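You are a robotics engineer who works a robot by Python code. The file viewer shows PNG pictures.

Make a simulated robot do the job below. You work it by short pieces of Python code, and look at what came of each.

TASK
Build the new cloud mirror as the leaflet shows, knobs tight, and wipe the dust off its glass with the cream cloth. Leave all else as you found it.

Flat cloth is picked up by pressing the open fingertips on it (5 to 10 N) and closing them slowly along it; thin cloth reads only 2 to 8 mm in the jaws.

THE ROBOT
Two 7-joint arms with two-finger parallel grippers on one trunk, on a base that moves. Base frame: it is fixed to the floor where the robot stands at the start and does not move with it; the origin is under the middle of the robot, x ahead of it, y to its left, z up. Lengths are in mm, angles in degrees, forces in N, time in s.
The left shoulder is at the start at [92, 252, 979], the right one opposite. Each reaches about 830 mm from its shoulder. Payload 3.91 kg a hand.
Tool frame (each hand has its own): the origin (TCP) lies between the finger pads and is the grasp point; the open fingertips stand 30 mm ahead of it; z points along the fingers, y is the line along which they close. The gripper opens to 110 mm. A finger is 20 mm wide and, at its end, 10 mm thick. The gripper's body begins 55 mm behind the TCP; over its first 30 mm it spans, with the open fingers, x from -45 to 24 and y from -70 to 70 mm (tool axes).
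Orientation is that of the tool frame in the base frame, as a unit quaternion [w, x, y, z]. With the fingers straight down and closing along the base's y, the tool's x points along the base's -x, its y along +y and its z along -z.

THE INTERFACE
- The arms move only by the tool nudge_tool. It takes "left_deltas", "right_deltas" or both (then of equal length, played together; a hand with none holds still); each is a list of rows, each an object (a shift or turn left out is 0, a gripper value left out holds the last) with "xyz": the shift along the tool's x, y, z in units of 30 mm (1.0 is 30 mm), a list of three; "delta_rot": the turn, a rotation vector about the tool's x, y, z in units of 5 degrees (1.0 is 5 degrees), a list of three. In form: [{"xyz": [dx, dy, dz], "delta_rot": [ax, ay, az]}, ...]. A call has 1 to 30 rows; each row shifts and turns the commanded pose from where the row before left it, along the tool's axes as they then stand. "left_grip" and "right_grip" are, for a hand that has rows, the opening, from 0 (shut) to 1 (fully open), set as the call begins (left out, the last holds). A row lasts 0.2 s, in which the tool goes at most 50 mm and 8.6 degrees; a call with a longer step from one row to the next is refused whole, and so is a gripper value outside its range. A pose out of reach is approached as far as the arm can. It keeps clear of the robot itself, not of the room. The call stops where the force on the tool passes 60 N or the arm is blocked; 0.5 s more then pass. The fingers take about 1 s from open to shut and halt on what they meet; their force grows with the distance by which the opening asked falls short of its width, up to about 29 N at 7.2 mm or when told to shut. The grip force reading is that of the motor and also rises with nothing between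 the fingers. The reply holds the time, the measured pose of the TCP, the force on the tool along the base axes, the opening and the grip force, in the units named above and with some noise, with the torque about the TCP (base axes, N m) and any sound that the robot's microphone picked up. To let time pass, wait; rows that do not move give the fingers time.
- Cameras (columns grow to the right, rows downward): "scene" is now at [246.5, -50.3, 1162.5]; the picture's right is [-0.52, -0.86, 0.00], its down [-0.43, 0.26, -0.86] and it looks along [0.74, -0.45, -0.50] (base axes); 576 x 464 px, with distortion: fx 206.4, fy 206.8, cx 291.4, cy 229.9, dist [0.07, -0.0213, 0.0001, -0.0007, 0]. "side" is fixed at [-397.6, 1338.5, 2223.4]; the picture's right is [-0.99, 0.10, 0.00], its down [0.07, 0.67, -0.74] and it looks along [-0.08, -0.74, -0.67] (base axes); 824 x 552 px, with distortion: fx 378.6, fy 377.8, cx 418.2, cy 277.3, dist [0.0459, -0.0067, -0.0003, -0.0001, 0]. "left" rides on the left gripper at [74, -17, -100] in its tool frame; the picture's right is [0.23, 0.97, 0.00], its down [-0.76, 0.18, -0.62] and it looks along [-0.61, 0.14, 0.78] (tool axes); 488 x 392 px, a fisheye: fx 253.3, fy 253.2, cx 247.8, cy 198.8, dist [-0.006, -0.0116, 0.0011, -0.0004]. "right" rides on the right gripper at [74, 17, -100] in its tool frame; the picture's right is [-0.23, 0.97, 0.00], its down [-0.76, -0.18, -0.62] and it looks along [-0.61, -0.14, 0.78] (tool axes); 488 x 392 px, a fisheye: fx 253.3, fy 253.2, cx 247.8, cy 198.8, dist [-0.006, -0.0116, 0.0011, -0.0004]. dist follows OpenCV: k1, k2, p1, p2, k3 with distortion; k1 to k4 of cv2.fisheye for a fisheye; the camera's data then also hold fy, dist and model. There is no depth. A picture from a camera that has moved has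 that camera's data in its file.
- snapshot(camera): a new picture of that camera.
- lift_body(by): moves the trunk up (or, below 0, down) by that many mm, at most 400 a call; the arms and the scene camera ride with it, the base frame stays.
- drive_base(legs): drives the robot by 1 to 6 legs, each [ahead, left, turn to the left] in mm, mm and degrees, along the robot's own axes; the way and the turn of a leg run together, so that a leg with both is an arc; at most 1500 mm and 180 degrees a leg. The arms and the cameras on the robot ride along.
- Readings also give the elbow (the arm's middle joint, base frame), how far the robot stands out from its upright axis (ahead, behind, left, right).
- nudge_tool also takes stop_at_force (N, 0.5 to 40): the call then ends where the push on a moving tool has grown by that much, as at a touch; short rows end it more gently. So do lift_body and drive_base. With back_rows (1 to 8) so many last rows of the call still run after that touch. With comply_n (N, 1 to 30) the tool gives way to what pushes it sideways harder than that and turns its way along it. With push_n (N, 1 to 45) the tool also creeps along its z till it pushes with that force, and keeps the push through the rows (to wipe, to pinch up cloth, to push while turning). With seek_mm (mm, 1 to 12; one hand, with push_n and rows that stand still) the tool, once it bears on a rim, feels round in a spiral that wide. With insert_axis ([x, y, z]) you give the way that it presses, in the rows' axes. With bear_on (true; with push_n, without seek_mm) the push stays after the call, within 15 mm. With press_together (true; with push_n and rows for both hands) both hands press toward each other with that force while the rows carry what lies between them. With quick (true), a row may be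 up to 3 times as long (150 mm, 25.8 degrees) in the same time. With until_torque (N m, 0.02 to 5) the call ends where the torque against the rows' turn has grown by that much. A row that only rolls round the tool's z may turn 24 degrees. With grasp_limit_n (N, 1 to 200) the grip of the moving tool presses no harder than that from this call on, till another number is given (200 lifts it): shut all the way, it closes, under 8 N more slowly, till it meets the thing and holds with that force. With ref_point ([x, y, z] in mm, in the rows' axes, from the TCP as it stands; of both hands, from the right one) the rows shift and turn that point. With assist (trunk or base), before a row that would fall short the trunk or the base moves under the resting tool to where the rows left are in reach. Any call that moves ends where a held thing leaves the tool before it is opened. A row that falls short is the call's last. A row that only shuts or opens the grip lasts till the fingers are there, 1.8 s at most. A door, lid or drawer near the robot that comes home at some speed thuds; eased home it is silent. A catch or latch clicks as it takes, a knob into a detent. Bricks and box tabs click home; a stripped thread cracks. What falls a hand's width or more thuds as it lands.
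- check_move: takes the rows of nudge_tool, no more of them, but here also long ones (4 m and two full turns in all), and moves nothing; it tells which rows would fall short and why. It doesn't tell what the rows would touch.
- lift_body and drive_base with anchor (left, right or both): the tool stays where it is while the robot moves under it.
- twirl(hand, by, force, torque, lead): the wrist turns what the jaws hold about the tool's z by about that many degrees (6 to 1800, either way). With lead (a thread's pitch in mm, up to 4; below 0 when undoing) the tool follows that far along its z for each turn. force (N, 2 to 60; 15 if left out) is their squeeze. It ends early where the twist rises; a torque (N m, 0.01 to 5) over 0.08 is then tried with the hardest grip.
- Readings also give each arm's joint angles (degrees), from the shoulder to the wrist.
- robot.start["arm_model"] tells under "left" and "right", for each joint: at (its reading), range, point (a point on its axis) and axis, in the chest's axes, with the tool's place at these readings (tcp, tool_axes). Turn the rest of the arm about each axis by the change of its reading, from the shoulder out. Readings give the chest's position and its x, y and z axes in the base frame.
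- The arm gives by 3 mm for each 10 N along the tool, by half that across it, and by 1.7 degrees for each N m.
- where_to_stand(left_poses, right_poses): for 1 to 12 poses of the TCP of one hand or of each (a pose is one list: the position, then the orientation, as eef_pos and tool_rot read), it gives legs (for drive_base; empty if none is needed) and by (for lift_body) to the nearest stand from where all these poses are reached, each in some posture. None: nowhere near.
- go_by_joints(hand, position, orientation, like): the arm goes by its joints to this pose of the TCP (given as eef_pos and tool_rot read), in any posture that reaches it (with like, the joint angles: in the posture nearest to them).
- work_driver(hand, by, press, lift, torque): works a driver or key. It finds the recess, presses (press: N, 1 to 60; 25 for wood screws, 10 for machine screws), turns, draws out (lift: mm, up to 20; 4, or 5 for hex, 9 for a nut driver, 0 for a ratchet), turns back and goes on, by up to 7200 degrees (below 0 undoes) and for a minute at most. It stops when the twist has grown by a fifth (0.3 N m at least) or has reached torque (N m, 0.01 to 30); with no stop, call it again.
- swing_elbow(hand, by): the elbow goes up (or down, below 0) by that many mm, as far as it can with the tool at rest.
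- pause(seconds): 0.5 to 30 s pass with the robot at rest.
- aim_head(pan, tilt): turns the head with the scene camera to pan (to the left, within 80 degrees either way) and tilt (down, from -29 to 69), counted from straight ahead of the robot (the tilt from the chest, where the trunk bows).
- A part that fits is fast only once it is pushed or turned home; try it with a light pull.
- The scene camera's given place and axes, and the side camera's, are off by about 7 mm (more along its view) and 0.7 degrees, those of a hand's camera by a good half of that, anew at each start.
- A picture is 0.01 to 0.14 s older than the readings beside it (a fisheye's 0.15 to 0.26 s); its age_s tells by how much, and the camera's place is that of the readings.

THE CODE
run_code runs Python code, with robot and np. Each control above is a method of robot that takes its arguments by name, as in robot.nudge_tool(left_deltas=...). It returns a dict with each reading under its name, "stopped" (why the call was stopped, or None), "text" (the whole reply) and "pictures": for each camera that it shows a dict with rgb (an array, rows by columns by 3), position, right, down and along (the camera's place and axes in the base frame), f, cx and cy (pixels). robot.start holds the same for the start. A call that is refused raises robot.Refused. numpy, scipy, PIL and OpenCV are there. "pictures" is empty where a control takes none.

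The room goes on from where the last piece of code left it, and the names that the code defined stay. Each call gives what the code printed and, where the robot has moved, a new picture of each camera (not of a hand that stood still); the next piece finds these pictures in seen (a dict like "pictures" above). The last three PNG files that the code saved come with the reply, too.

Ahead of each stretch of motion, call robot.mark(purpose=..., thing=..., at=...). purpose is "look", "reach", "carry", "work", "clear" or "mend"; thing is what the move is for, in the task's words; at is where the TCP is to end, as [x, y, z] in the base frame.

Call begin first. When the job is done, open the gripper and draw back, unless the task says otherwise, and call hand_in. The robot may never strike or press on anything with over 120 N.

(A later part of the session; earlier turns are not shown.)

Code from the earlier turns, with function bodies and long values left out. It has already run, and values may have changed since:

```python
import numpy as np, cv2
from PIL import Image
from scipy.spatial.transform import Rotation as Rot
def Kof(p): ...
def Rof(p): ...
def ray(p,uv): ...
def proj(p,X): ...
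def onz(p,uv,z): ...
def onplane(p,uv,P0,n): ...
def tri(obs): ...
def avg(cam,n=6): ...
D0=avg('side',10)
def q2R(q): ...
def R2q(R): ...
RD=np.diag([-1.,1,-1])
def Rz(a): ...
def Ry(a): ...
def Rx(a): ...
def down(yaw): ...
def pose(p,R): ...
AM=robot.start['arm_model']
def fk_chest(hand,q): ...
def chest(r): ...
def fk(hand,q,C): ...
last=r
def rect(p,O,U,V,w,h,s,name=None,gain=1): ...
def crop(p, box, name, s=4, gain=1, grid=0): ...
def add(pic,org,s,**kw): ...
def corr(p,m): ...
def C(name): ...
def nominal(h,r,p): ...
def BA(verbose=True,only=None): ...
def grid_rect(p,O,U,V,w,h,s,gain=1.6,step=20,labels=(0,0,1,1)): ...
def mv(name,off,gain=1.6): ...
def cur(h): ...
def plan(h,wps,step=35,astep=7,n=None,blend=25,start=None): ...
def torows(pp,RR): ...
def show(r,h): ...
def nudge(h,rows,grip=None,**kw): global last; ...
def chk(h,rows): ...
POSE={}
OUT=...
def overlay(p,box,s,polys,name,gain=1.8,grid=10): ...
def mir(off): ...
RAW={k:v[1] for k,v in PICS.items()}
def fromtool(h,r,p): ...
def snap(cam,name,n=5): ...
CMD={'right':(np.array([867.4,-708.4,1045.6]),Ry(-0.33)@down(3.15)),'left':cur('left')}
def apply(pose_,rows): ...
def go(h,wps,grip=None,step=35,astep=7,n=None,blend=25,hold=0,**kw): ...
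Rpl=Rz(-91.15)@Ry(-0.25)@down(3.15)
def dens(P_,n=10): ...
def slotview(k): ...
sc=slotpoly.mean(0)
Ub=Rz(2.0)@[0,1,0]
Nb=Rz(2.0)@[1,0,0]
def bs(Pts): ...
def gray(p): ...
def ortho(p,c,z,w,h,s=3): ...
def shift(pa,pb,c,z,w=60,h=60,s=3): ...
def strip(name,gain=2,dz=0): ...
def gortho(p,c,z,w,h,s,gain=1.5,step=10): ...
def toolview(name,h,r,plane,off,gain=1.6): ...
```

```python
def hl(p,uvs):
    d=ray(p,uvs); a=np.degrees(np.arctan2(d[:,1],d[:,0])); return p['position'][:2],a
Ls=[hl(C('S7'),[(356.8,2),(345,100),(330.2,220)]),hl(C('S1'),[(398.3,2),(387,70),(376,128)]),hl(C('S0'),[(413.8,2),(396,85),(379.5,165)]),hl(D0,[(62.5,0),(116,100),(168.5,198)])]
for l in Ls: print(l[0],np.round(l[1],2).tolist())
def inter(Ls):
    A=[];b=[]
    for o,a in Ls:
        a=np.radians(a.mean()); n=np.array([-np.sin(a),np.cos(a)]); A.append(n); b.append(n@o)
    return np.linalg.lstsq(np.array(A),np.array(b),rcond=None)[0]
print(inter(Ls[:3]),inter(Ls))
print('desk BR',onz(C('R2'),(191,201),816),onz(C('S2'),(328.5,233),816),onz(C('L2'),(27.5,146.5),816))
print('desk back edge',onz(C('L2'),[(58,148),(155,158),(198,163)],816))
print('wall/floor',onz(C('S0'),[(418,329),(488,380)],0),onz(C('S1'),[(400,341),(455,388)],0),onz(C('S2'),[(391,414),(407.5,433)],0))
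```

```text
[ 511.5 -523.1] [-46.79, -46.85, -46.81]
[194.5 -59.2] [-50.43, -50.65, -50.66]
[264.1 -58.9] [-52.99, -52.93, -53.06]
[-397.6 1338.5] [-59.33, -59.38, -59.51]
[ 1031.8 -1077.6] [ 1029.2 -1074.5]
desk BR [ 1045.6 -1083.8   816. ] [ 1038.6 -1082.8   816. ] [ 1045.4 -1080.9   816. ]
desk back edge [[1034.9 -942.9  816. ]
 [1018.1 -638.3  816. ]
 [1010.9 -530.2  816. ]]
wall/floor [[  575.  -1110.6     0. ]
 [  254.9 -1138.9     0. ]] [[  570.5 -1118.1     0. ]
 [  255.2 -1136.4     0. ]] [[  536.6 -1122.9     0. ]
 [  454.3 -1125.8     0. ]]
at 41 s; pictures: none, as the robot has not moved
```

```python
def tilt(psi,al): return Rz(psi)@Ry(-al)@RD
def at(pt,R,g=(0,0,22)): return (np.array(pt,float)-R@np.array(g,float),R)
def ik(h,pose_,q0,Ch,it=60):
    q=np.array(q0,float); c,A=Ch; pt=A.T@(pose_[0]-c); Rt=A.T@pose_[1]; rg=np.array(AM[h]['range'])
    for _ in range(it):
        p,R,pts,axs=fk_chest(h,q)
        e=np.r_[(pt-p)/300,Rot.from_matrix(Rt@R.T).as_rotvec()]
        if np.linalg.norm(e)<2e-4: break
        J=np.r_[np.cross(axs,p-pts).T/300,axs.T]
        m=np.minimum(q-rg[:,0],rg[:,1]-q); w=np.clip(m/15,0.02,1)
        dq=w*(J.T@np.linalg.solve(J*w@J.T+1e-4*np.eye(6),e))
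        w=np.where(dq*(q-rg.mean(1))<0,1,w); dq=w*(J.T@np.linalg.solve(J*w@J.T+1e-4*np.eye(6),e))
        q=np.clip(q+np.degrees(dq)*min(1,0.2/max(np.abs(dq).max(),1e-9)),rg[:,0],rg[:,1])
    return q,np.linalg.norm(e)
def boxpts(x,y,z,d=6):
    g=np.meshgrid(*[np.linspace(a,b,max(2,int((b-a)/d)+1)) for a,b in (x,y,z)],indexing='ij'); Pn=np.stack(g,-1)
    m=np.ones(Pn.shape[:3],bool); m[1:-1,1:-1,1:-1]=False; return Pn[m]
def cyl(r,z0,z1): 
    a=np.linspace(0,2*np.pi,32,endpoint=False); return np.array([[r*np.cos(t),r*np.sin(t),z] for t in a for z in np.linspace(z0,z1,8)])
def handpts(h,op):
    s=1 if h=='right' else -1; o=op/2
    body=np.vstack([boxpts((-45,24),(-70,70),(-102,-53)),cyl(38,-150,-100),cyl(48,-230,-150)])
    cam=boxpts((58,100),tuple(sorted((0,36*s))),(-135,-88))
    fing=np.vstack([boxpts((-10,10),y,z,4) for y,z in (((o,o+10),(5,30)),((-o-10,-o),(5,30)),((o,o+15),(-55,5)),((-o-15,-o),(-55,5)))])
    return {'body':body,'cam':cam,'fing':fing}
from scipy.ndimage import distance_transform_edt,map_coordinates
mm=np.zeros((900,1000),np.uint8); cv2.fillPoly(mm,[np.round(np.c_[135-OUT[:,0]+500,OUT[:,1]-1.5-700]).astype(np.int32)],1); MD=distance_transform_edt(1-mm)
def dmirror(Pn):
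    b=bs(Pn); d2=map_coordinates(MD,[Pn[:,2]-700,b[:,1]+500],order=1,mode='nearest'); return np.hypot(d2,np.maximum(np.abs(b[:,0])-6.5,0))
nB=Rz(3.4)@[-1,0,0]; nR=Rz(3.4)@[0,1,0]; corner=np.array([1041,-1081,0.])
def dwall(Pn): return np.minimum((Pn-corner)@nB,(Pn-corner)@nR)
def clear(h,pose_,op):
    out={}
    for k,v in handpts(h,op).items():
        W=pose_[0]+v@pose_[1].T; out[k]=(int(dmirror(W).min()),int(dwall(W).min()),int(W[:,2].min()))
    return out
def armclear(h,q,Ch):
    p,R,pts=fk(h,q,Ch); A=np.linspace(pts[1],pts[3],12); B=np.linspace(pts[3],pts[5],16)[:13]
    W=np.vstack([A,B]); r=np.r_[[60]*11,79,79,[66]*12]
    return int((dmirror(W)-r).min()),int((dwall(W)-r).min())
def sim(h,wps,op,q=None,Ch=None,start=None,every=3,**kw):
    q=np.array(last[h+'_joint angles']) if q is None else q; Ch=Ch or chest(last); ps=start or CMD[h]
    rows=plan(h,wps,start=ps,**kw)
    for i,r in enumerate(rows):
        ps=apply(ps,[r]); q,e=ik(h,ps,q,Ch)
        if i%every==every-1 or i==len(rows)-1: print(i,ps[0].round(),'ERR' if e>5e-3 else '',q.round().astype(int).tolist(),'elb',fk(h,q,Ch)[2][3].round(),clear(h,ps,op),'arm',armclear(h,q,Ch))
    return q,ps
RA=tilt(-72.8,15); gA=np.array([847,-899,835.3])
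studR=np.array([662.8,-899.4,870]);studL=np.array([652.2,-595.6,870])
RAp=tilt(92,15)
CMD['right']=(np.array([657.6,-747.3,1044.0]),Rz(-0.25)@Rpl)
print('to A');q,ps=sim('right',[((657.6,-747.3,1125),None),((760,-790,1125),tilt(-82,6)),at(gA+[0,0,70],RA),at(gA,RA)],52)
print('to stud R');q,ps=sim('right',[at(gA+[0,0,70],RA),at((780,-915,910),tilt(10,15)),at((700,-912,910),RAp),at(studR+[0,0,25],RAp),at(studR+[0,0,-20],RAp)],32,q,start=ps)
RB=tilt(-48,38); gB=np.array([975,-926,843])
print('to B');q,ps=sim('right',[at(studR+[0,-10,40],RAp),at((760,-915,915),tilt(70,15)),at((880,-920,915),tilt(-10,25)),at(gB+[-15,15,60],RB),at(gB,RB)],72,q,start=ps)
c,A=chest(last); Ch2=(c+[-120,0,0],A); RBp=tilt(2,38)
print('to stud L');q,ps=sim('right',[at(gB+[-15,15,70],RB)],57,q,start=ps)
ps=(ps[0]+[-120,0,0],ps[1]);print(clear('right',ps,57),armclear('right',q,Ch2))
```

```text
to A
2 [ 661. -749. 1113.]  [0, 121, 39, 133, 119, -80, 145] elb [ 470. -987. 1343.] {'body': (91, 289, 1165), 'cam': (139, 321, 1200), 'fing': (18, 318, 1082)} arm (174, 48)
5 [ 739. -781. 1125.]  [-7, 127, 39, 117, 116, -82, 129] elb [ 505. -964. 1356.] {'body': (101, 211, 1175), 'cam': (154, 251, 1204), 'fing': (44, 241, 1093)} arm (187, 69)
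8 [ 787. -823. 1063.]  [-17, 128, 36, 110, 107, -76, 121] elb [ 535. -961. 1334.] {'body': (67, 164, 1111), 'cam': (123, 212, 1134), 'fing': (81, 196, 1031)} arm (147, 70)
11 [ 822. -865.  982.]  [-28, 130, 32, 102, 98, -67, 115] elb [ 567. -957. 1302.] {'body': (79, 131, 1028), 'cam': (126, 185, 1045), 'fing': (110, 163, 950)} arm (108, 72)
14 [ 845. -894.  895.]  [-42, 133, 31, 93, 92, -56, 113] elb [ 601. -945. 1261.] {'body': (96, 109, 940), 'cam': (141, 168, 954), 'fing': (135, 141, 863)} arm (81, 83)
16 [ 845. -894.  857.]  [-47, 134, 31, 90, 90, -52, 115] elb [ 615. -938. 1241.] {'body': (98, 109, 901), 'cam': (141, 168, 915), 'fing': (134, 141, 824)} arm (65, 89)
to stud R
2 [ 845. -894.  906.]  [-40, 132, 31, 94, 93, -58, 112] elb [ 598. -946. 1265.] {'body': (97, 109, 950), 'cam': (141, 168, 964), 'fing': (143, 151, 874)} arm (85, 81)
5 [ 832. -898.  927.]  [-34, 127, 30, 100, 89, -57, 99] elb [ 569. -967. 1275.] {'body': (91, 121, 972), 'cam': (96, 204, 986), 'fing': (131, 165, 895)} arm (85, 62)
8 [ 815. -903.  929.]  [-30, 121, 28, 105, 85, -54, 80] elb [ 538. -990. 1269.] {'body': (88, 118, 973), 'cam': (45, 242, 987), 'fing': (123, 159, 896)} arm (81, 42)
11 [ 798. -908.  930.]  [-26, 114, 25, 109, 84, -52, 58] elb [  505. -1010.  1257.] {'body': (78, 110, 974), 'cam': (18, 215, 988), 'fing': (116, 153, 898)} arm (82, 24)
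14 [ 782. -914.  931.]  [-21, 107, 23, 110, 86, -53, 32] elb [  473. -1025.  1239.] {'body': (63, 111, 975), 'cam': (25, 184, 989), 'fing': (93, 151, 899)} arm (90, 10)
17 [ 764. -916.  931.]  [-18, 101, 22, 111, 90, -55, 6] elb [  446. -1035.  1218.] {'body': (33, 99, 976), 'cam': (58, 140, 990), 'fing': (74, 144, 899)} arm (99, 1)
20 [ 746. -917.  931.]  [-15, 96, 22, 111, 94, -60, -19] elb [  427. -1041.  1199.] {'body': (27, 95, 976), 'cam': (86, 101, 990), 'fing': (66, 142, 899)} arm (105, -2)
23 [ 729. -917.  931.]  [-14, 93, 23, 110, 98, -66, -42] elb [  416. -1043.  1185.] {'body': (14, 85, 976), 'cam': (113, 71, 990), 'fing': (57, 145, 899)} arm (110, -3)
26 [ 711. -917.  931.]  [-13, 91, 23, 110, 101, -71, -63] elb [  411. -1043.  1179.] {'body': (23, 78, 976), 'cam': (134, 54, 990), 'fing': (48, 152, 899)} arm (113, -3)
29 [ 671. -908.  914.]  [-12, 81, 25, 115, 94, -80, -72] elb [  378. -1042.  1132.] {'body': (22, 88, 959), 'cam': (130, 63, 973), 'fing': (36, 170, 882)} arm (98, 0)
32 [ 663. -905.  871.]  [-13, 82, 18, 115, 91, -72, -73] elb [  379. -1042.  1134.] {'body': (28, 92, 916), 'cam': (132, 66, 930), 'fing': (10, 173, 839)} arm (79, 0)
to B
2 [ 667. -914.  922.]  [-13, 79, 29, 116, 93, -83, -73] elb [  371. -1040.  1124.] {'body': (27, 83, 966), 'cam': (136, 57, 981), 'fing': (50, 164, 890)} arm (105, 1)
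5 [ 744. -920.  935.]  [-15, 102, 19, 105, 109, -61, -60] elb [  447. -1034.  1224.] {'body': (25, 76, 980), 'cam': (131, 55, 994), 'fing': (52, 138, 903)} arm (121, 2)
8 [ 781. -920.  936.]  [-19, 107, 20, 102, 110, -51, -41] elb [  470. -1025.  1242.] {'body': (58, 80, 978), 'cam': (114, 74, 990), 'fing': (77, 124, 903)} arm (120, 10)
11 [ 809. -919.  936.]  [-20, 112, 18, 102, 106, -42, -17] elb [  488. -1016.  1257.] {'body': (69, 88, 975), 'cam': (94, 107, 984), 'fing': (95, 118, 902)} arm (114, 18)
14 [ 837. -919.  935.]  [-22, 119, 15, 101, 100, -34, 12] elb [ 516. -998. 1280.] {'body': (95, 96, 973), 'cam': (67, 149, 978), 'fing': (128, 119, 902)} arm (106, 35)
17 [ 865. -918.  935.]  [-25, 128, 13, 99, 92, -28, 44] elb [ 553. -968. 1301.] {'body': (115, 101, 972), 'cam': (58, 187, 973), 'fing': (170, 120, 903)} arm (101, 63)
20 [ 902. -912.  929.]  [-31, 139, 14, 96, 77, -30, 83] elb [ 600. -925. 1306.] {'body': (116, 84, 962), 'cam': (94, 195, 955), 'fing': (199, 86, 897)} arm (92, 102)
23 [ 941. -903.  922.]  [-41, 145, 22, 87, 72, -43, 106] elb [ 639. -891. 1280.] {'body': (138, 34, 949), 'cam': (159, 130, 933), 'fing': (217, 38, 891)} arm (89, 134)
26 [ 964. -914.  869.]  [-54, 147, 29, 75, 70, -44, 109] elb [ 661. -881. 1224.] {'body': (158, 10, 896), 'cam': (189, 101, 876), 'fing': (238, 14, 839)} arm (70, 119)
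27 [ 966. -916.  860.]  [-55, 147, 29, 73, 69, -43, 108] elb [ 663. -881. 1215.] {'body': (160, 8, 887), 'cam': (191, 99, 868), 'fing': (238, 12, 830)} arm (66, 117)
to stud L
2 [ 951. -901.  930.]  [-44, 144, 29, 84, 71, -50, 107] elb [ 641. -896. 1267.] {'body': (150, 22, 957), 'cam': (177, 113, 938), 'fing': (227, 32, 900)} arm (91, 129)
{'body': (36, 142, 957), 'cam': (57, 233, 938), 'fing': (112, 147, 900)} (14, 136)
at 41 s; pictures: none, as the robot has not moved
```

```python
c,A=chest(last); Ch2=(c+[0,70,0],A)
RAp=tilt(-88,14); RA=tilt(-72.8,14)
q=np.array(last['right_joint angles']); ps=(np.array([657.6,-747.3+70,1125]),CMD['right'][1]); q,e=ik('right',ps,q,Ch2)
print('to A');q,ps=sim('right',[((760,-760,1125),tilt(-82,6)),at(gA+[0,0,70],RA),at(gA,RA)],52,q,Ch2,ps,every=5)
print('to stud L');q,ps=sim('right',[at(gA+[0,0,70],RA),at((800,-640,910),RAp),at((700,-585,910),RAp),at(studL+[0,0,25],RAp),at(studL+[0,0,-20],RAp)],32,q,Ch2,ps)
RB=tilt(132,-45); gB=np.array([975,-926,843])
print('to B');q,ps=sim('right',[at(studL+[0,10,40],RAp),at((780,-590,920),tilt(-60,5)),at((870,-780,930),tilt(50,-10)),at(gB+[-30,30,60],RB),at(gB,RB)],68,q,Ch2,ps)
RBp=tilt(2,-45); cR=studR+Ub*12.5
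print('to stud R');q,ps=sim('right',[at(gB+[-15,15,60],RB),at((800,-880,905),tilt(50,-45)),at(cR+[30,0,35],RBp),at(cR+[8,0,25],RBp),at(cR+[8,0,-12],RBp)],57,q,Ch2,ps)
print('knob R');q,ps=sim('right',[at(cR+[40,0,40],RBp),at((773,-934,890),tilt(90,25)),at((773,-934,832),tilt(90,25)),at((773,-934,910),tilt(120,25)),at(studR+[0,0,30],tilt(147,25))]+[at(studR+[0,0,5],tilt(a,25)) for a in (147,120,92,65,37)],40,q,Ch2,ps,every=4)
```

```text
to A
4 [ 763. -766. 1114.]  [-9, 124, 36, 110, 111, -84, 119] elb [ 500. -908. 1338.] {'body': (93, 185, 1163), 'cam': (158, 228, 1189), 'fing': (63, 216, 1082)} arm (174, 125)
9 [ 821. -855.  984.]  [-27, 123, 31, 97, 97, -68, 105] elb [ 541. -911. 1287.] {'body': (77, 131, 1031), 'cam': (126, 185, 1050), 'fing': (109, 164, 952)} arm (98, 120)
14 [ 845. -894.  857.]  [-48, 128, 31, 83, 94, -52, 101] elb [ 591. -893. 1229.] {'body': (98, 108, 902), 'cam': (142, 167, 917), 'fing': (135, 141, 825)} arm (50, 135)
to stud L
2 [ 844. -886.  921.]  [-38, 126, 31, 88, 95, -59, 100] elb [ 570. -901. 1260.] {'body': (96, 109, 966), 'cam': (141, 168, 981), 'fing': (141, 152, 889)} arm (76, 128)
5 [ 828. -793.  928.]  [-36, 133, 32, 100, 94, -62, 122] elb [ 593. -874. 1281.] {'body': (85, 122, 974), 'cam': (141, 170, 989), 'fing': (127, 163, 896)} arm (60, 153)
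8 [ 810. -695.  930.]  [-39, 142, 37, 106, 96, -64, 142] elb [ 629. -829. 1293.] {'body': (75, 136, 975), 'cam': (146, 174, 991), 'fing': (115, 175, 898)} arm (70, 180)
11 [ 766. -616.  931.]  [-43, 147, 47, 114, 94, -69, 161] elb [ 650. -803. 1282.] {'body': (36, 175, 976), 'cam': (151, 207, 992), 'fing': (76, 215, 899)} arm (79, 205)
14 [ 677. -585.  924.] ERR [-66, 139, 75, 131, 80, -92, 172] elb [ 646. -839. 1179.] {'body': (35, 262, 969), 'cam': (143, 294, 985), 'fing': (40, 302, 892)} arm (19, 186)
17 [ 652. -590.  871.] ERR [-66, 140, 65, 132, 72, -86, 172] elb [ 650. -834. 1175.] {'body': (25, 288, 916), 'cam': (132, 320, 932), 'fing': (10, 327, 839)} arm (1, 190)
to B
2 [ 653. -583.  913.] ERR [-66, 139, 73, 134, 78, -92, 172] elb [ 647. -837. 1178.] {'body': (39, 286, 958), 'cam': (145, 318, 974), 'fing': (44, 308, 881)} arm (16, 187)
5 [ 717. -584.  937.]  [-65, 136, 77, 125, 81, -88, 156] elb [ 639. -849. 1183.] {'body': (12, 217, 984), 'cam': (140, 274, 1006), 'fing': (36, 244, 905)} arm (22, 176)
8 [ 784. -598.  942.]  [-65, 135, 78, 112, 85, -83, 123] elb [ 635. -853. 1185.] {'body': (61, 146, 992), 'cam': (138, 231, 1021), 'fing': (82, 181, 911)} arm (28, 172)
11 [ 801. -632.  944.]  [-64, 132, 78, 108, 87, -83, 95] elb [ 622. -868. 1187.] {'body': (79, 134, 992), 'cam': (101, 236, 1026), 'fing': (103, 175, 911)} arm (30, 158)
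14 [ 818. -666.  946.]  [-64, 130, 78, 102, 90, -84, 67] elb [ 615. -876. 1188.] {'body': (115, 130, 993), 'cam': (67, 237, 1032), 'fing': (132, 171, 912)} arm (36, 151)
17 [ 835. -701.  948.]  [-64, 129, 78, 96, 91, -86, 39] elb [ 611. -879. 1188.] {'body': (141, 119, 992), 'cam': (76, 231, 1037), 'fing': (157, 167, 914)} arm (42, 148)
20 [ 852. -735.  949.]  [-64, 129, 77, 89, 92, -88, 13] elb [ 611. -879. 1188.] {'body': (143, 90, 993), 'cam': (90, 208, 1042), 'fing': (158, 135, 916)} arm (50, 137)
23 [ 869. -769.  951.]  [-64, 130, 77, 81, 91, -89, -14] elb [ 614. -876. 1189.] {'body': (144, 61, 995), 'cam': (117, 180, 1047), 'fing': (162, 107, 919)} arm (56, 121)
26 [ 883. -796.  946.]  [-63, 132, 74, 80, 84, -89, -32] elb [ 620. -870. 1190.] {'body': (148, 49, 980), 'cam': (149, 158, 1043), 'fing': (169, 88, 911)} arm (55, 116)
29 [ 898. -821.  938.]  [-62, 132, 69, 81, 74, -85, -46] elb [ 619. -871. 1191.] {'body': (154, 51, 960), 'cam': (180, 142, 1037), 'fing': (179, 77, 902)} arm (49, 121)
32 [ 912. -845.  931.]  [-62, 130, 65, 84, 63, -79, -59] elb [ 612. -878. 1191.] {'body': (153, 53, 943), 'cam': (194, 122, 1031), 'fing': (185, 65, 895)} arm (41, 134)
35 [ 926. -870.  923.]  [-61, 127, 61, 86, 52, -70, -71] elb [ 600. -889. 1189.] {'body': (132, 50, 930), 'cam': (203, 99, 1025), 'fing': (192, 49, 891)} arm (32, 138)
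38 [ 947. -897.  893.]  [-64, 128, 56, 81, 46, -58, -77] elb [ 604. -887. 1179.] {'body': (130, 40, 898), 'cam': (220, 77, 996), 'fing': (217, 30, 864)} arm (24, 141)
41 [ 965. -914.  859.]  [-66, 134, 49, 70, 49, -49, -76] elb [ 625. -864. 1168.] {'body': (147, 24, 864), 'cam': (237, 61, 961), 'fing': (234, 14, 830)} arm (19, 134)
to stud R
2 [ 950. -901.  910.]  [-58, 130, 49, 81, 49, -56, -77] elb [ 607. -883. 1200.] {'body': (133, 38, 915), 'cam': (226, 74, 1012), 'fing': (224, 32, 881)} arm (38, 144)
5 [ 918. -892.  919.]  [-57, 132, 50, 83, 55, -73, -64] elb [ 616. -873. 1204.] {'body': (143, 53, 924), 'cam': (200, 109, 1022), 'fing': (192, 66, 890)} arm (37, 142)
8 [ 884. -885.  919.]  [-58, 135, 52, 81, 64, -86, -51] elb [ 628. -860. 1201.] {'body': (142, 75, 925), 'cam': (180, 145, 1022), 'fing': (170, 101, 891)} arm (37, 130)
11 [ 850. -877.  920.]  [-60, 136, 54, 78, 73, -96, -39] elb [ 635. -853. 1196.] {'body': (121, 76, 925), 'cam': (153, 159, 1023), 'fing': (140, 121, 891)} arm (37, 118)
14 [ 817. -870.  920.]  [-62, 136, 56, 74, 83, -103, -26] elb [ 634. -854. 1190.] {'body': (106, 65, 926), 'cam': (121, 176, 1023), 'fing': (103, 148, 892)} arm (38, 113)
17 [ 777. -874.  921.]  [-62, 132, 57, 74, 93, -107, -12] elb [ 618. -872. 1186.] {'body': (88, 74, 926), 'cam': (89, 204, 1023), 'fing': (64, 174, 892)} arm (42, 125)
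20 [ 735. -882.  921.]  [-62, 125, 58, 75, 103, -109, 2] elb [ 589. -899. 1184.] {'body': (70, 99, 926), 'cam': (60, 215, 1023), 'fing': (30, 172, 892)} arm (50, 129)
23 [ 689. -886.  901.]  [-63, 117, 57, 81, 107, -106, 12] elb [ 553. -925. 1177.] {'body': (40, 142, 906), 'cam': (23, 213, 1003), 'fing': (0, 170, 872)} arm (40, 105)
25 [ 686. -886.  874.]  [-65, 119, 53, 79, 108, -101, 11] elb [ 561. -920. 1171.] {'body': (37, 142, 879), 'cam': (9, 214, 976), 'fing': (0, 170, 845)} arm (28, 110)
knob R
3 [ 715. -887.  920.]  [-60, 122, 54, 75, 110, -107, 9] elb [ 573. -912. 1188.] {'body': (66, 117, 925), 'cam': (51, 211, 1022), 'fing': (19, 176, 891)} arm (58, 117)
7 [ 731. -900.  922.]  [-57, 116, 57, 81, 104, -99, -12] elb [ 544. -930. 1194.] {'body': (47, 125, 932), 'cam': (68, 164, 1025), 'fing': (38, 162, 885)} arm (71, 101)
11 [ 745. -914.  918.]  [-56, 109, 61, 84, 102, -89, -36] elb [ 510. -947. 1191.] {'body': (42, 110, 942), 'cam': (95, 107, 1012), 'fing': (62, 148, 880)} arm (83, 86)
15 [ 758. -928.  914.]  [-58, 104, 64, 81, 107, -80, -66] elb [ 485. -957. 1184.] {'body': (53, 74, 948), 'cam': (138, 52, 985), 'fing': (76, 134, 877)} arm (100, 68)
19 [ 772. -942.  907.]  [-62, 104, 64, 71, 123, -76, -103] elb [ 486. -956. 1176.] {'body': (74, 16, 944), 'cam': (187, 8, 945), 'fing': (88, 120, 874)} arm (118, 26)
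23 [ 775. -943.  887.]  [-63, 111, 58, 63, 128, -78, -121] elb [ 519. -943. 1175.] {'body': (94, 14, 925), 'cam': (203, 2, 924), 'fing': (86, 115, 855)} arm (107, 27)
27 [ 736. -928.  926.]  [-55, 106, 57, 75, 118, -89, -135] elb [ 496. -953. 1190.] {'body': (81, 48, 963), 'cam': (188, 31, 963), 'fing': (76, 124, 894)} arm (112, 51)
31 [ 670. -905.  895.]  [-54, 97, 55, 92, 109, -87, -137] elb [ 446. -968. 1179.] {'body': (15, 87, 932), 'cam': (130, 72, 932), 'fing': (15, 150, 863)} arm (71, 69)
35 [ 667. -908.  895.]  [-53, 91, 56, 94, 113, -81, -117] elb [ 410. -973. 1171.] {'body': (30, 60, 932), 'cam': (140, 44, 932), 'fing': (19, 152, 863)} arm (87, 59)
39 [ 663. -909.  895.]  [-52, 83, 57, 99, 111, -73, -93] elb [ 366. -974. 1159.] {'body': (35, 54, 932), 'cam': (144, 47, 932), 'fing': (23, 159, 863)} arm (100, 55)
43 [ 658. -907.  895.]  [-53, 75, 59, 107, 105, -63, -66] elb [ 322. -969. 1149.] {'body': (26, 68, 932), 'cam': (135, 70, 932), 'fing': (18, 149, 863)} arm (109, 67)
47 [ 656. -905.  895.]  [-54, 71, 60, 114, 96, -56, -41] elb [ 297. -963. 1145.] {'body': (14, 92, 932), 'cam': (123, 107, 932), 'fing': (15, 150, 863)} arm (113, 82)
49 [ 655. -905.  895.]  [-55, 70, 61, 115, 93, -55, -36] elb [ 293. -962. 1145.] {'body': (12, 98, 932), 'cam': (120, 116, 932), 'fing': (14, 151, 863)} arm (113, 84)
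at 41 s; pictures: none, as the robot has not moved
```

```python
RAp=tilt(92,14); RA=tilt(-72.8,14)
q=np.array(last['right_joint angles']); ps=(np.array([657.6,-747.3+70,1125]),CMD['right'][1]); q,e=ik('right',ps,q,Ch2)
print('to A');q,ps=sim('right',[((760,-760,1125),tilt(-82,6)),at(gA+[0,0,70],RA),at(gA,RA)],52,q,Ch2,ps,every=50)
print('to stud R');q,ps=sim('right',[at(gA+[0,0,70],RA),at((800,-915,905),tilt(10,14)),at((710,-912,905),RAp),at(studR+[0,0,25],RAp),at(studR+[0,0,-20],RAp)],32,q,Ch2,ps,every=5)
RB=tilt(42,30); gB=np.array([985.5,-919,836])
print('to B');q,ps=sim('right',[at(studR+[0,-5,40],RAp),at((760,-910,910),tilt(80,14)),at(gB+[-25,-20,60],RB),at(gB,RB)],48,q,Ch2,ps)
g2=np.array([850,-905,836])
print('regrip');q,ps=sim('right',[at(gB+[-5,0,20],RB),at(g2+[0,0,20],tilt(100,30)),at(g2,tilt(100,30)),at(g2,tilt(100,0)),at(g2,tilt(100,-32))],48,q,Ch2,ps,every=4)
RBp=tilt(92,-32)
print('to stud L');q,ps=sim('right',[at(g2+[0,0,70],tilt(100,-32)),at((800,-640,910),RBp),at((700,-585,910),RBp),at(studL+[0,0,25],RBp),at(studL+[0,0,-20],RBp)],32,q,Ch2,ps)
print('knob L');q,ps=sim('right',[at(studL+[0,10,40],RBp),at((780,-610,910),RBp),at((942,-826,890),tilt(125,-30)),at((942,-826,832),tilt(125,-30)),at((942,-826,910),tilt(125,-30)),at((780,-610,910),tilt(125,-30)),at(studL+[0,0,30],tilt(125,-30))]+[at(studL+[0,0,5],tilt(a,-30)) for a in (125,100,75,50,25)],40,q,Ch2,ps,every=3)
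```

```text
to A
14 [ 845. -894.  857.]  [-48, 128, 31, 83, 94, -52, 101] elb [ 591. -893. 1229.] {'body': (98, 108, 902), 'cam': (142, 167, 917), 'fing': (135, 141, 825)} arm (50, 135)
to stud R
4 [ 840. -896.  927.]  [-36, 123, 30, 90, 93, -58, 91] elb [ 555. -912. 1259.] {'body': (96, 113, 972), 'cam': (117, 186, 987), 'fing': (138, 156, 895)} arm (79, 118)
9 [ 820. -905.  926.]  [-31, 113, 29, 96, 89, -54, 56] elb [ 509. -941. 1245.] {'body': (94, 113, 972), 'cam': (43, 232, 987), 'fing': (132, 156, 894)} arm (74, 92)
14 [ 799. -914.  926.]  [-28, 105, 30, 97, 94, -54, 14] elb [ 469. -959. 1222.] {'body': (81, 110, 971), 'cam': (29, 182, 987), 'fing': (111, 149, 894)} arm (79, 76)
19 [ 769. -916.  926.]  [-25, 97, 31, 97, 100, -60, -27] elb [ 437. -969. 1199.] {'body': (38, 95, 971), 'cam': (79, 111, 987), 'fing': (80, 142, 894)} arm (89, 68)
24 [ 735. -917.  926.]  [-24, 93, 32, 96, 103, -70, -64] elb [ 418. -972. 1184.] {'body': (15, 84, 971), 'cam': (120, 64, 987), 'fing': (61, 148, 894)} arm (97, 66)
29 [ 672. -907.  913.]  [-21, 80, 36, 105, 95, -83, -85] elb [ 367. -972. 1134.] {'body': (20, 93, 958), 'cam': (128, 65, 974), 'fing': (35, 171, 881)} arm (85, 70)
32 [ 663. -905.  871.]  [-23, 80, 30, 104, 94, -75, -86] elb [ 366. -971. 1132.] {'body': (27, 96, 916), 'cam': (130, 68, 932), 'fing': (10, 174, 839)} arm (67, 70)
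to B
2 [ 678. -910.  929.]  [-20, 81, 38, 104, 96, -85, -83] elb [ 371. -972. 1137.] {'body': (24, 89, 974), 'cam': (132, 62, 990), 'fing': (41, 166, 897)} arm (95, 69)
5 [ 770. -917.  930.]  [-28, 105, 29, 87, 117, -65, -80] elb [ 469. -959. 1222.] {'body': (43, 76, 974), 'cam': (140, 53, 989), 'fing': (81, 146, 898)} arm (109, 71)
8 [ 859. -931.  923.]  [-46, 117, 37, 66, 139, -57, -80] elb [ 543. -928. 1219.] {'body': (132, 44, 961), 'cam': (175, 40, 965), 'fing': (163, 114, 890)} arm (119, 52)
11 [ 945. -943.  911.]  [-65, 131, 46, 36, 158, -59, -78] elb [ 612. -878. 1171.] {'body': (196, 25, 945), 'cam': (216, 45, 938), 'fing': (240, 47, 880)} arm (66, 46)
14 [ 977. -926.  855.] ERR [-66, 137, 47, 28, 164, -57, -81] elb [ 635. -853. 1166.] {'body': (221, 0, 888), 'cam': (216, 62, 881), 'fing': (262, 14, 824)} arm (43, 66)
regrip
3 [ 941. -924.  875.] ERR [-66, 136, 47, 25, 164, -68, -95] elb [ 634. -854. 1166.] {'body': (198, 26, 908), 'cam': (221, 38, 901), 'fing': (234, 48, 844)} arm (44, 53)
7 [ 888. -919.  875.] ERR [-66, 134, 42, 28, 164, -79, -118] elb [ 625. -864. 1164.] {'body': (159, 16, 908), 'cam': (224, 19, 901), 'fing': (184, 102, 844)} arm (50, 44)
11 [ 852. -914.  856.]  [-66, 133, 33, 40, 161, -75, -131] elb [ 617. -872. 1163.] {'body': (125, 35, 893), 'cam': (215, 26, 892), 'fing': (145, 136, 824)} arm (56, 57)
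15 [ 850. -905.  858.]  [-45, 137, 13, 71, 140, -45, -106] elb [ 619. -861. 1248.] {'body': (107, 107, 910), 'cam': (192, 83, 945), 'fing': (142, 140, 827)} arm (77, 132)
19 [ 848. -896.  855.]  [-43, 147, 8, 85, 98, -40, -59] elb [ 645. -818. 1271.] {'body': (98, 111, 883), 'cam': (150, 140, 959), 'fing': (137, 141, 823)} arm (48, 162)
21 [ 848. -894.  855.]  [-44, 147, 11, 87, 87, -46, -48] elb [ 648. -817. 1264.] {'body': (96, 112, 875), 'cam': (143, 156, 960), 'fing': (135, 141, 823)} arm (39, 163)
to stud L
2 [ 847. -888.  916.]  [-34, 146, 10, 92, 90, -51, -52] elb [ 626. -823. 1307.] {'body': (95, 113, 937), 'cam': (150, 162, 1021), 'fing': (142, 150, 885)} arm (64, 168)
5 [ 831. -802.  926.]  [-35, 147, 22, 101, 87, -63, -40] elb [ 633. -812. 1308.] {'body': (87, 123, 947), 'cam': (127, 190, 1031), 'fing': (131, 161, 895)} arm (62, 171)
8 [ 814. -707.  927.]  [-45, 147, 42, 104, 85, -80, -28] elb [ 654. -805. 1270.] {'body': (78, 134, 948), 'cam': (115, 203, 1032), 'fing': (118, 173, 896)} arm (65, 172)
11 [ 785. -622.  929.] ERR [-66, 147, 72, 107, 77, -104, -18] elb [ 672. -798. 1179.] {'body': (64, 156, 949), 'cam': (91, 227, 1033), 'fing': (94, 196, 897)} arm (27, 184)
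14 [ 702. -579.  927.] ERR [-66, 147, 72, 121, 82, -107, 1] elb [ 672. -798. 1179.] {'body': (78, 236, 948), 'cam': (49, 308, 1032), 'fing': (41, 276, 896)} arm (24, 225)
17 [ 652. -584.  880.] ERR [-66, 147, 63, 127, 78, -100, 11] elb [ 671. -799. 1174.] {'body': (69, 286, 900), 'cam': (29, 358, 985), 'fing': (12, 327, 849)} arm (7, 223)
18 [ 652. -584.  869.] ERR [-66, 147, 62, 126, 77, -99, 11] elb [ 671. -800. 1174.] {'body': (67, 286, 889), 'cam': (28, 358, 974), 'fing': (10, 327, 837)} arm (3, 223)
knob L
2 [ 652. -578.  907.] ERR [-66, 147, 68, 128, 82, -104, 11] elb [ 672. -799. 1177.] {'body': (83, 286, 927), 'cam': (41, 357, 1011), 'fing': (37, 322, 875)} arm (16, 224)
5 [ 713. -586.  929.] ERR [-66, 147, 73, 119, 81, -107, -2] elb [ 672. -798. 1179.] {'body': (71, 225, 949), 'cam': (47, 297, 1034), 'fing': (39, 262, 897)} arm (25, 225)
8 [ 799. -625.  926.] ERR [-66, 147, 72, 105, 74, -103, -23] elb [ 672. -798. 1179.] {'body': (73, 145, 947), 'cam': (105, 212, 1031), 'fing': (104, 179, 895)} arm (27, 179)
11 [ 857. -707.  919.]  [-64, 138, 68, 99, 66, -91, -47] elb [ 645. -841. 1185.] {'body': (102, 95, 940), 'cam': (155, 150, 1024), 'fing': (150, 124, 887)} arm (20, 159)
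14 [ 915. -789.  912.]  [-64, 133, 66, 87, 63, -76, -72] elb [ 625. -865. 1183.] {'body': (145, 48, 934), 'cam': (209, 88, 1016), 'fing': (201, 70, 880)} arm (27, 135)
17 [ 936. -817.  866.]  [-66, 136, 59, 78, 64, -64, -78] elb [ 633. -855. 1173.] {'body': (160, 32, 889), 'cam': (229, 67, 971), 'fing': (220, 51, 835)} arm (18, 124)
20 [ 917. -793.  929.]  [-58, 132, 60, 89, 66, -72, -76] elb [ 620. -869. 1206.] {'body': (144, 49, 952), 'cam': (213, 83, 1034), 'fing': (202, 68, 898)} arm (43, 140)
23 [ 857. -712.  929.]  [-57, 135, 60, 106, 64, -81, -59] elb [ 628. -859. 1213.] {'body': (86, 105, 952), 'cam': (155, 139, 1034), 'fing': (145, 123, 898)} arm (28, 166)
26 [ 797. -632.  929.]  [-58, 142, 63, 117, 66, -89, -43] elb [ 654. -825. 1212.] {'body': (52, 160, 952), 'cam': (106, 194, 1034), 'fing': (92, 179, 898)} arm (34, 199)
29 [ 712. -594.  924.]  [-61, 146, 64, 131, 66, -97, -25] elb [ 668. -804. 1200.] {'body': (23, 242, 947), 'cam': (43, 277, 1029), 'fing': (35, 261, 893)} arm (32, 219)
32 [ 646. -586.  897.] ERR [-66, 147, 62, 139, 63, -101, -10] elb [ 671. -800. 1174.] {'body': (61, 306, 920), 'cam': (16, 343, 1002), 'fing': (20, 326, 866)} arm (10, 223)
35 [ 650. -585.  894.] ERR [-66, 147, 64, 132, 74, -101, 3] elb [ 671. -799. 1175.] {'body': (68, 293, 917), 'cam': (24, 353, 999), 'fing': (22, 324, 863)} arm (11, 224)
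38 [ 654. -585.  894.] ERR [-66, 147, 66, 126, 84, -99, 15] elb [ 672. -799. 1176.] {'body': (69, 272, 917), 'cam': (26, 354, 999), 'fing': (22, 316, 863)} arm (12, 224)
41 [ 657. -586.  894.] ERR [-66, 147, 66, 120, 92, -96, 27] elb [ 672. -799. 1176.] {'body': (61, 247, 917), 'cam': (31, 345, 999), 'fing': (18, 305, 863)} arm (13, 224)
44 [ 660. -588.  894.]  [-66, 146, 66, 116, 100, -92, 38] elb [ 669. -803. 1176.] {'body': (48, 217, 917), 'cam': (40, 337, 999), 'fing': (15, 300, 863)} arm (11, 220)
47 [ 662. -590.  894.]  [-66, 143, 66, 114, 104, -89, 45] elb [ 661. -817. 1175.] {'body': (38, 203, 917), 'cam': (48, 333, 999), 'fing': (13, 301, 863)} arm (6, 206)
49 [ 662. -591.  894.]  [-66, 142, 66, 114, 105, -88, 48] elb [ 658. -822. 1175.] {'body': (34, 199, 917), 'cam': (50, 333, 999), 'fing': (12, 302, 863)} arm (4, 202)
at 41 s; pictures: none, as the robot has not moved
```

```python
def sim2(name,h,wps,op,q,Ch,ps,**kw):
    rows=plan(h,wps,start=ps,**kw); W=[];err=0
    for i,r in enumerate(rows):
        ps=apply(ps,[r]); q,e=ik(h,ps,q,Ch); err+=e>5e-3
        cl=clear(h,ps,op); W.append(np.r_[cl['body'],cl['cam'],cl['fing'],armclear(h,q,Ch)])
    W=np.min(W,0); print(name,len(rows),'ERR%d'%err if err else '','body',W[:3],'cam',W[3:6],'fing',W[6:9],'arm',W[9:],q.round().astype(int).tolist(),fk(h,q,Ch)[2][3].round()); return q,ps
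ChA=(c+[30,55,0],A); ChB=(c+[10,170,0],A)
q=np.array(last['right_joint angles']); ps=(np.array([657.6+30,-747.3+55,1125]),CMD['right'][1]); q,e=ik('right',ps,q,ChA)
q,ps=sim2('A','right',[((780,-760,1125),tilt(-82,6)),at(gA+[0,0,70],RA),at(gA,RA)],52,q,ChA,ps)
q,ps=sim2('sR','right',[at(gA+[0,0,70],RA),at((800,-915,905),tilt(10,14)),at((730,-915,905),RAp),at(studR+[0,0,25],RAp),at(studR+[0,0,-20],RAp)],32,q,ChA,ps)
RB=tilt(42,20); gB=np.array([964.6,-937.7,836])
q,ps=sim2('B','right',[at(studR+[0,-5,40],RAp),at((760,-910,910),tilt(80,14)),at(gB+[-25,-20,60],RB),at(gB,RB)],48,q,ChA,ps)
g2=np.array([860,-900,836]); g2n=g2+Rz(90)@[-28,0,0]
q,ps=sim2('set','right',[at(gB+[-5,0,20],RB),at(g2n+[0,0,20],tilt(90,20)),at(g2n,tilt(90,20))],32,q,ChA,ps)
q,ps=sim2('regrip','right',[at(g2,tilt(90,-32))],48,q,ChA,ps)
q,ps=sim2('lift','right',[at(g2+[0,0,80],tilt(92,-32))],32,q,ChA,ps)
ps=(ps[0]+ChB[0]-ChA[0],ps[1]); print(armclear('right',q,ChB))
q,ps=sim2('sL','right',[at((790,-640,915),RBp),at((700,-585,910),RBp),at(studL+[0,0,25],RBp),at(studL+[0,0,-20],RBp)],32,q,ChB,ps)
kB=np.array([942,-826,832.]);kA=np.array([773,-934,832.])
q,ps=sim2('kB','right',[at(studL+[0,10,40],RBp),at((780,-610,910),RBp),at(kB+[0,0,60],tilt(125,-30)),at(kB,tilt(125,-30))],44,q,ChB,ps)
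q,ps=sim2('kL','right',[at(kB+[0,0,80],tilt(125,-30)),at((780,-600,915),tilt(125,-30)),at(studL+[0,0,30],tilt(135,-30))]+[at(studL+[0,0,5],tilt(a,-30)) for a in (135,100,75,50,35)],40,q,ChB,ps)
q,ps=sim2('kA','right',[at(studL+[30,10,50],tilt(35,-30)),at((800,-650,930),tilt(70,-10)),at((820,-880,930),tilt(70,15)),at(kA+[0,0,50],tilt(60,25)),at(kA,tilt(60,25))],44,q,ChB,ps)
q,ps=sim2('kR','right',[at(kA+[0,0,80],tilt(80,25)),at(studR+[0,0,30],tilt(142,25))]+[at(studR+[0,0,5],tilt(a,25)) for a in (142,120,92,65,42)],40,q,ChB,ps)
```

```text
A 15  body [ 72 108 902] cam [129 167 917] fing [ 35 141 825] arm [61 96] [-44, 125, 28, 92, 88, -52, 108] [ 604. -919. 1237.]
sR 34  body [ 20  77 911] cam [ 22  50 926] fing [ 10 140 833] arm [62 49] [-15, 67, 31, 111, 84, -87, -84] [ 357. -968. 1073.]
B 14  body [ 21  11 898] cam [128  36 905] fing [ 19  37 825] arm [61 41] [-65, 134, 38, 42, 155, -52, -71] [ 651. -884. 1167.]
set 10  body [136  15 898] cam [216  15 905] fing [165  46 825] arm [77 42] [-58, 122, 38, 59, 143, -63, -112] [ 603. -927. 1189.]
regrip 9  body [122  48 875] cam [157  25 912] fing [152 128 823] arm [63 54] [-45, 147, 14, 89, 90, -53, -40] [ 679. -831. 1262.]
lift 3  body [120  95 902] cam [158 164 986] fing [159 136 850] arm [ 72 136] [-32, 145, 13, 95, 92, -58, -47] [ 648. -843. 1316.]
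(85, 156)
sL 12  body [ 55 114 889] cam [ 28 186 974] fing [ 10 155 837] arm [ 54 159] [-51, 147, 36, 134, 73, -81, 8] [ 670. -708. 1240.]
kB 18  body [ 66  32 874] cam [ 31  67 956] fing [ 18  49 820] arm [ 16 122] [-58, 135, 37, 71, 77, -46, -86] [ 634. -765. 1199.]
kL 34 ERR5 body [ 23  32 883] cam [ 11  67 965] fing [ 14  51 828] arm [ 20 123] [-56, 131, 52, 120, 99, -87, 31] [ 622. -777. 1210.]
kA 21  body [ 51  28 889] cam [ 40  31 889] fing [ 21 107 820] arm [36 55] [-66, 106, 49, 52, 145, -63, -103] [ 502. -854. 1163.]
kR 31  body [ 15  16 897] cam [124  10 896] fing [ 15 108 827] arm [59 47] [-47, 70, 58, 94, 105, -65, -62] [ 311. -863. 1133.]
at 41 s; pictures: none, as the robot has not moved
```

```python
robot.mark(purpose='clear',thing='new cloud mirror',at=[657,-747,1125])
nudge('right',[{}],grip=52)
CMD['right']=((CMD['right'][0]+cur('right')[0])/2,CMD['right'][1])
go('right',[((657.6,-747.3,1125),None)])
def drive(leg):
    global last
    b0=np.array(last['robot x, y, heading']); last=robot.drive_base(legs=[leg]); b1=np.array(last['robot x, y, heading'])
    Rd=Rz(b1[2]-b0[2])
    for h in CMD: CMD[h]=(Rd@(CMD[h][0]-[b0[0],b0[1],0])+[b1[0],b1[1],0],Rd@CMD[h][1])
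    print('base',b1,last['stopped'],CMD['right'][0]); show(last,'right')
robot.mark(purpose='reach',thing='white clamp',at=at(gA,RA)[0].round().tolist())
drive([32,55,0])
go('right',[((785,-770,1115),tilt(-82,6)),at(gA+[0,0,48],RA)],blend=50)
```

```text
right t 42.1 stop: None pos [657.8, -747.0, 1044.8] yaw -87.9 z [-0.013, 0.001, -1.0] F [-0.2, 0.4, -0.1] T [-0.01, 0.0, -0.01] open 52.2 gf 0.1
   q [-8.0, 120.7, 33.9, 136.9, 108.9, -71.4, 148.2] elbow [490.1, -987.1, 1325.9]
   ! right joints allow a turn about the tool's z of: [40.0, -320.0]
right t 43.6 stop: None pos [659.4, -749.1, 1123.0] yaw -87.9 z [0.007, -0.004, -1.0] F [-0.8, 0.6, -0.3] T [0.02, -0.04, 0.02] open 52.2 gf 0.1
   q [2.0, 121.1, 38.3, 132.6, 120.6, -80.6, 143.7] elbow [462.6, -985.5, 1346.7]
   ! right joints allow a turn about the tool's z of: [40.0, -320.0]
base [ 354.8 -402.8   -0. ] None [ 689.8 -691.6 1125. ]
right t 45.1 stop: None pos [691.7, -692.0, 1121.7] yaw -87.7 z [0.008, 0.0, -1.0] F [0.0, -0.7, 0.1] T [-0.01, 0.0, -0.04] open 52.2 gf 0.0
   q [2.0, 121.0, 38.3, 132.7, 120.6, -80.4, 143.8] elbow [500.2, -929.7, 1346.4]
right t 48.2 stop: None pos [849.7, -892.2, 901.2] yaw -72.3 z [0.079, -0.225, -0.971] F [-0.3, 0.3, 0.2] T [0.04, -0.04, 0.01] open 52.2 gf 0.1
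   q [-36.4, 123.7, 27.0, 94.8, 90.6, -56.1, 105.3] elbow [593.1, -924.6, 1261.4]
   ! right joints allow a turn about the tool's z of: [60.0, -270.0]
at 48 s; pictures: scene, right, left, side
```

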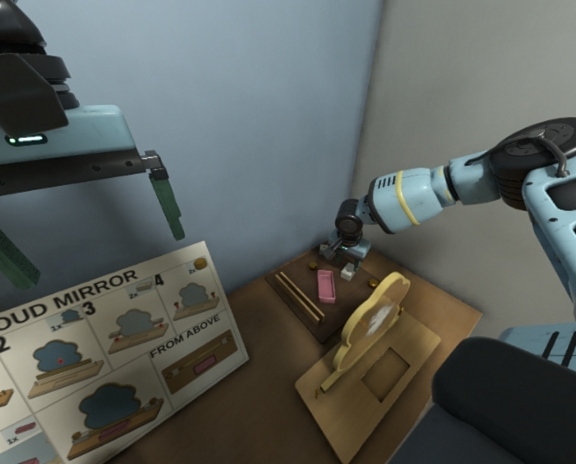

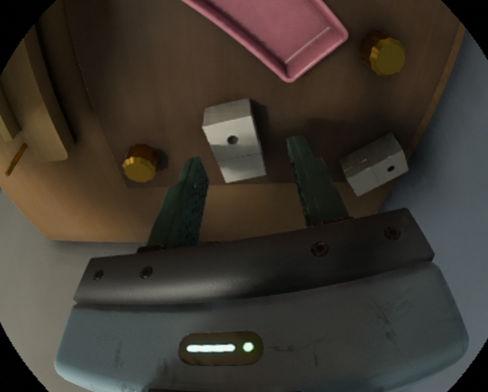

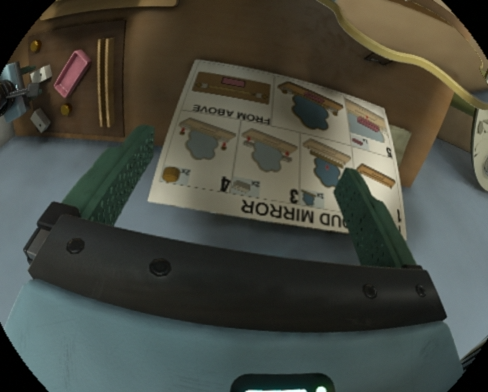

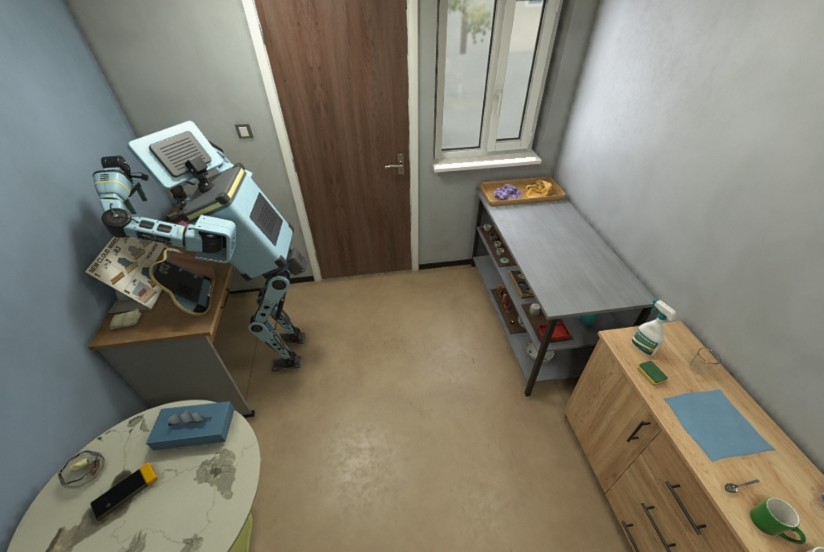

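```python
p=snap('right','R9');snap('scene','S9');snap('left','L9')
n=nominal('right',last,RAW['R9']); print(n['position'],np.round(Rof(n).T,4).tolist(),CMD['right'][0])
crop(p,(110,85,285,200),'a.png',8,2.2,10)
crop(p,(265,20,425,205),'b.png',7,2.2,10)
crop(p,(0,90,110,250),'c.png',7,2.2,10);
```

```text
[  73.3   19.8 -100.9] [[-0.2266, 0.974, -0.0018], [-0.762, -0.1785, -0.6225], [-0.6067, -0.1397, 0.7826]] [ 845.4 -893.9  904.6]
at 48 s; pictures: a.png, b.png, c.png
```

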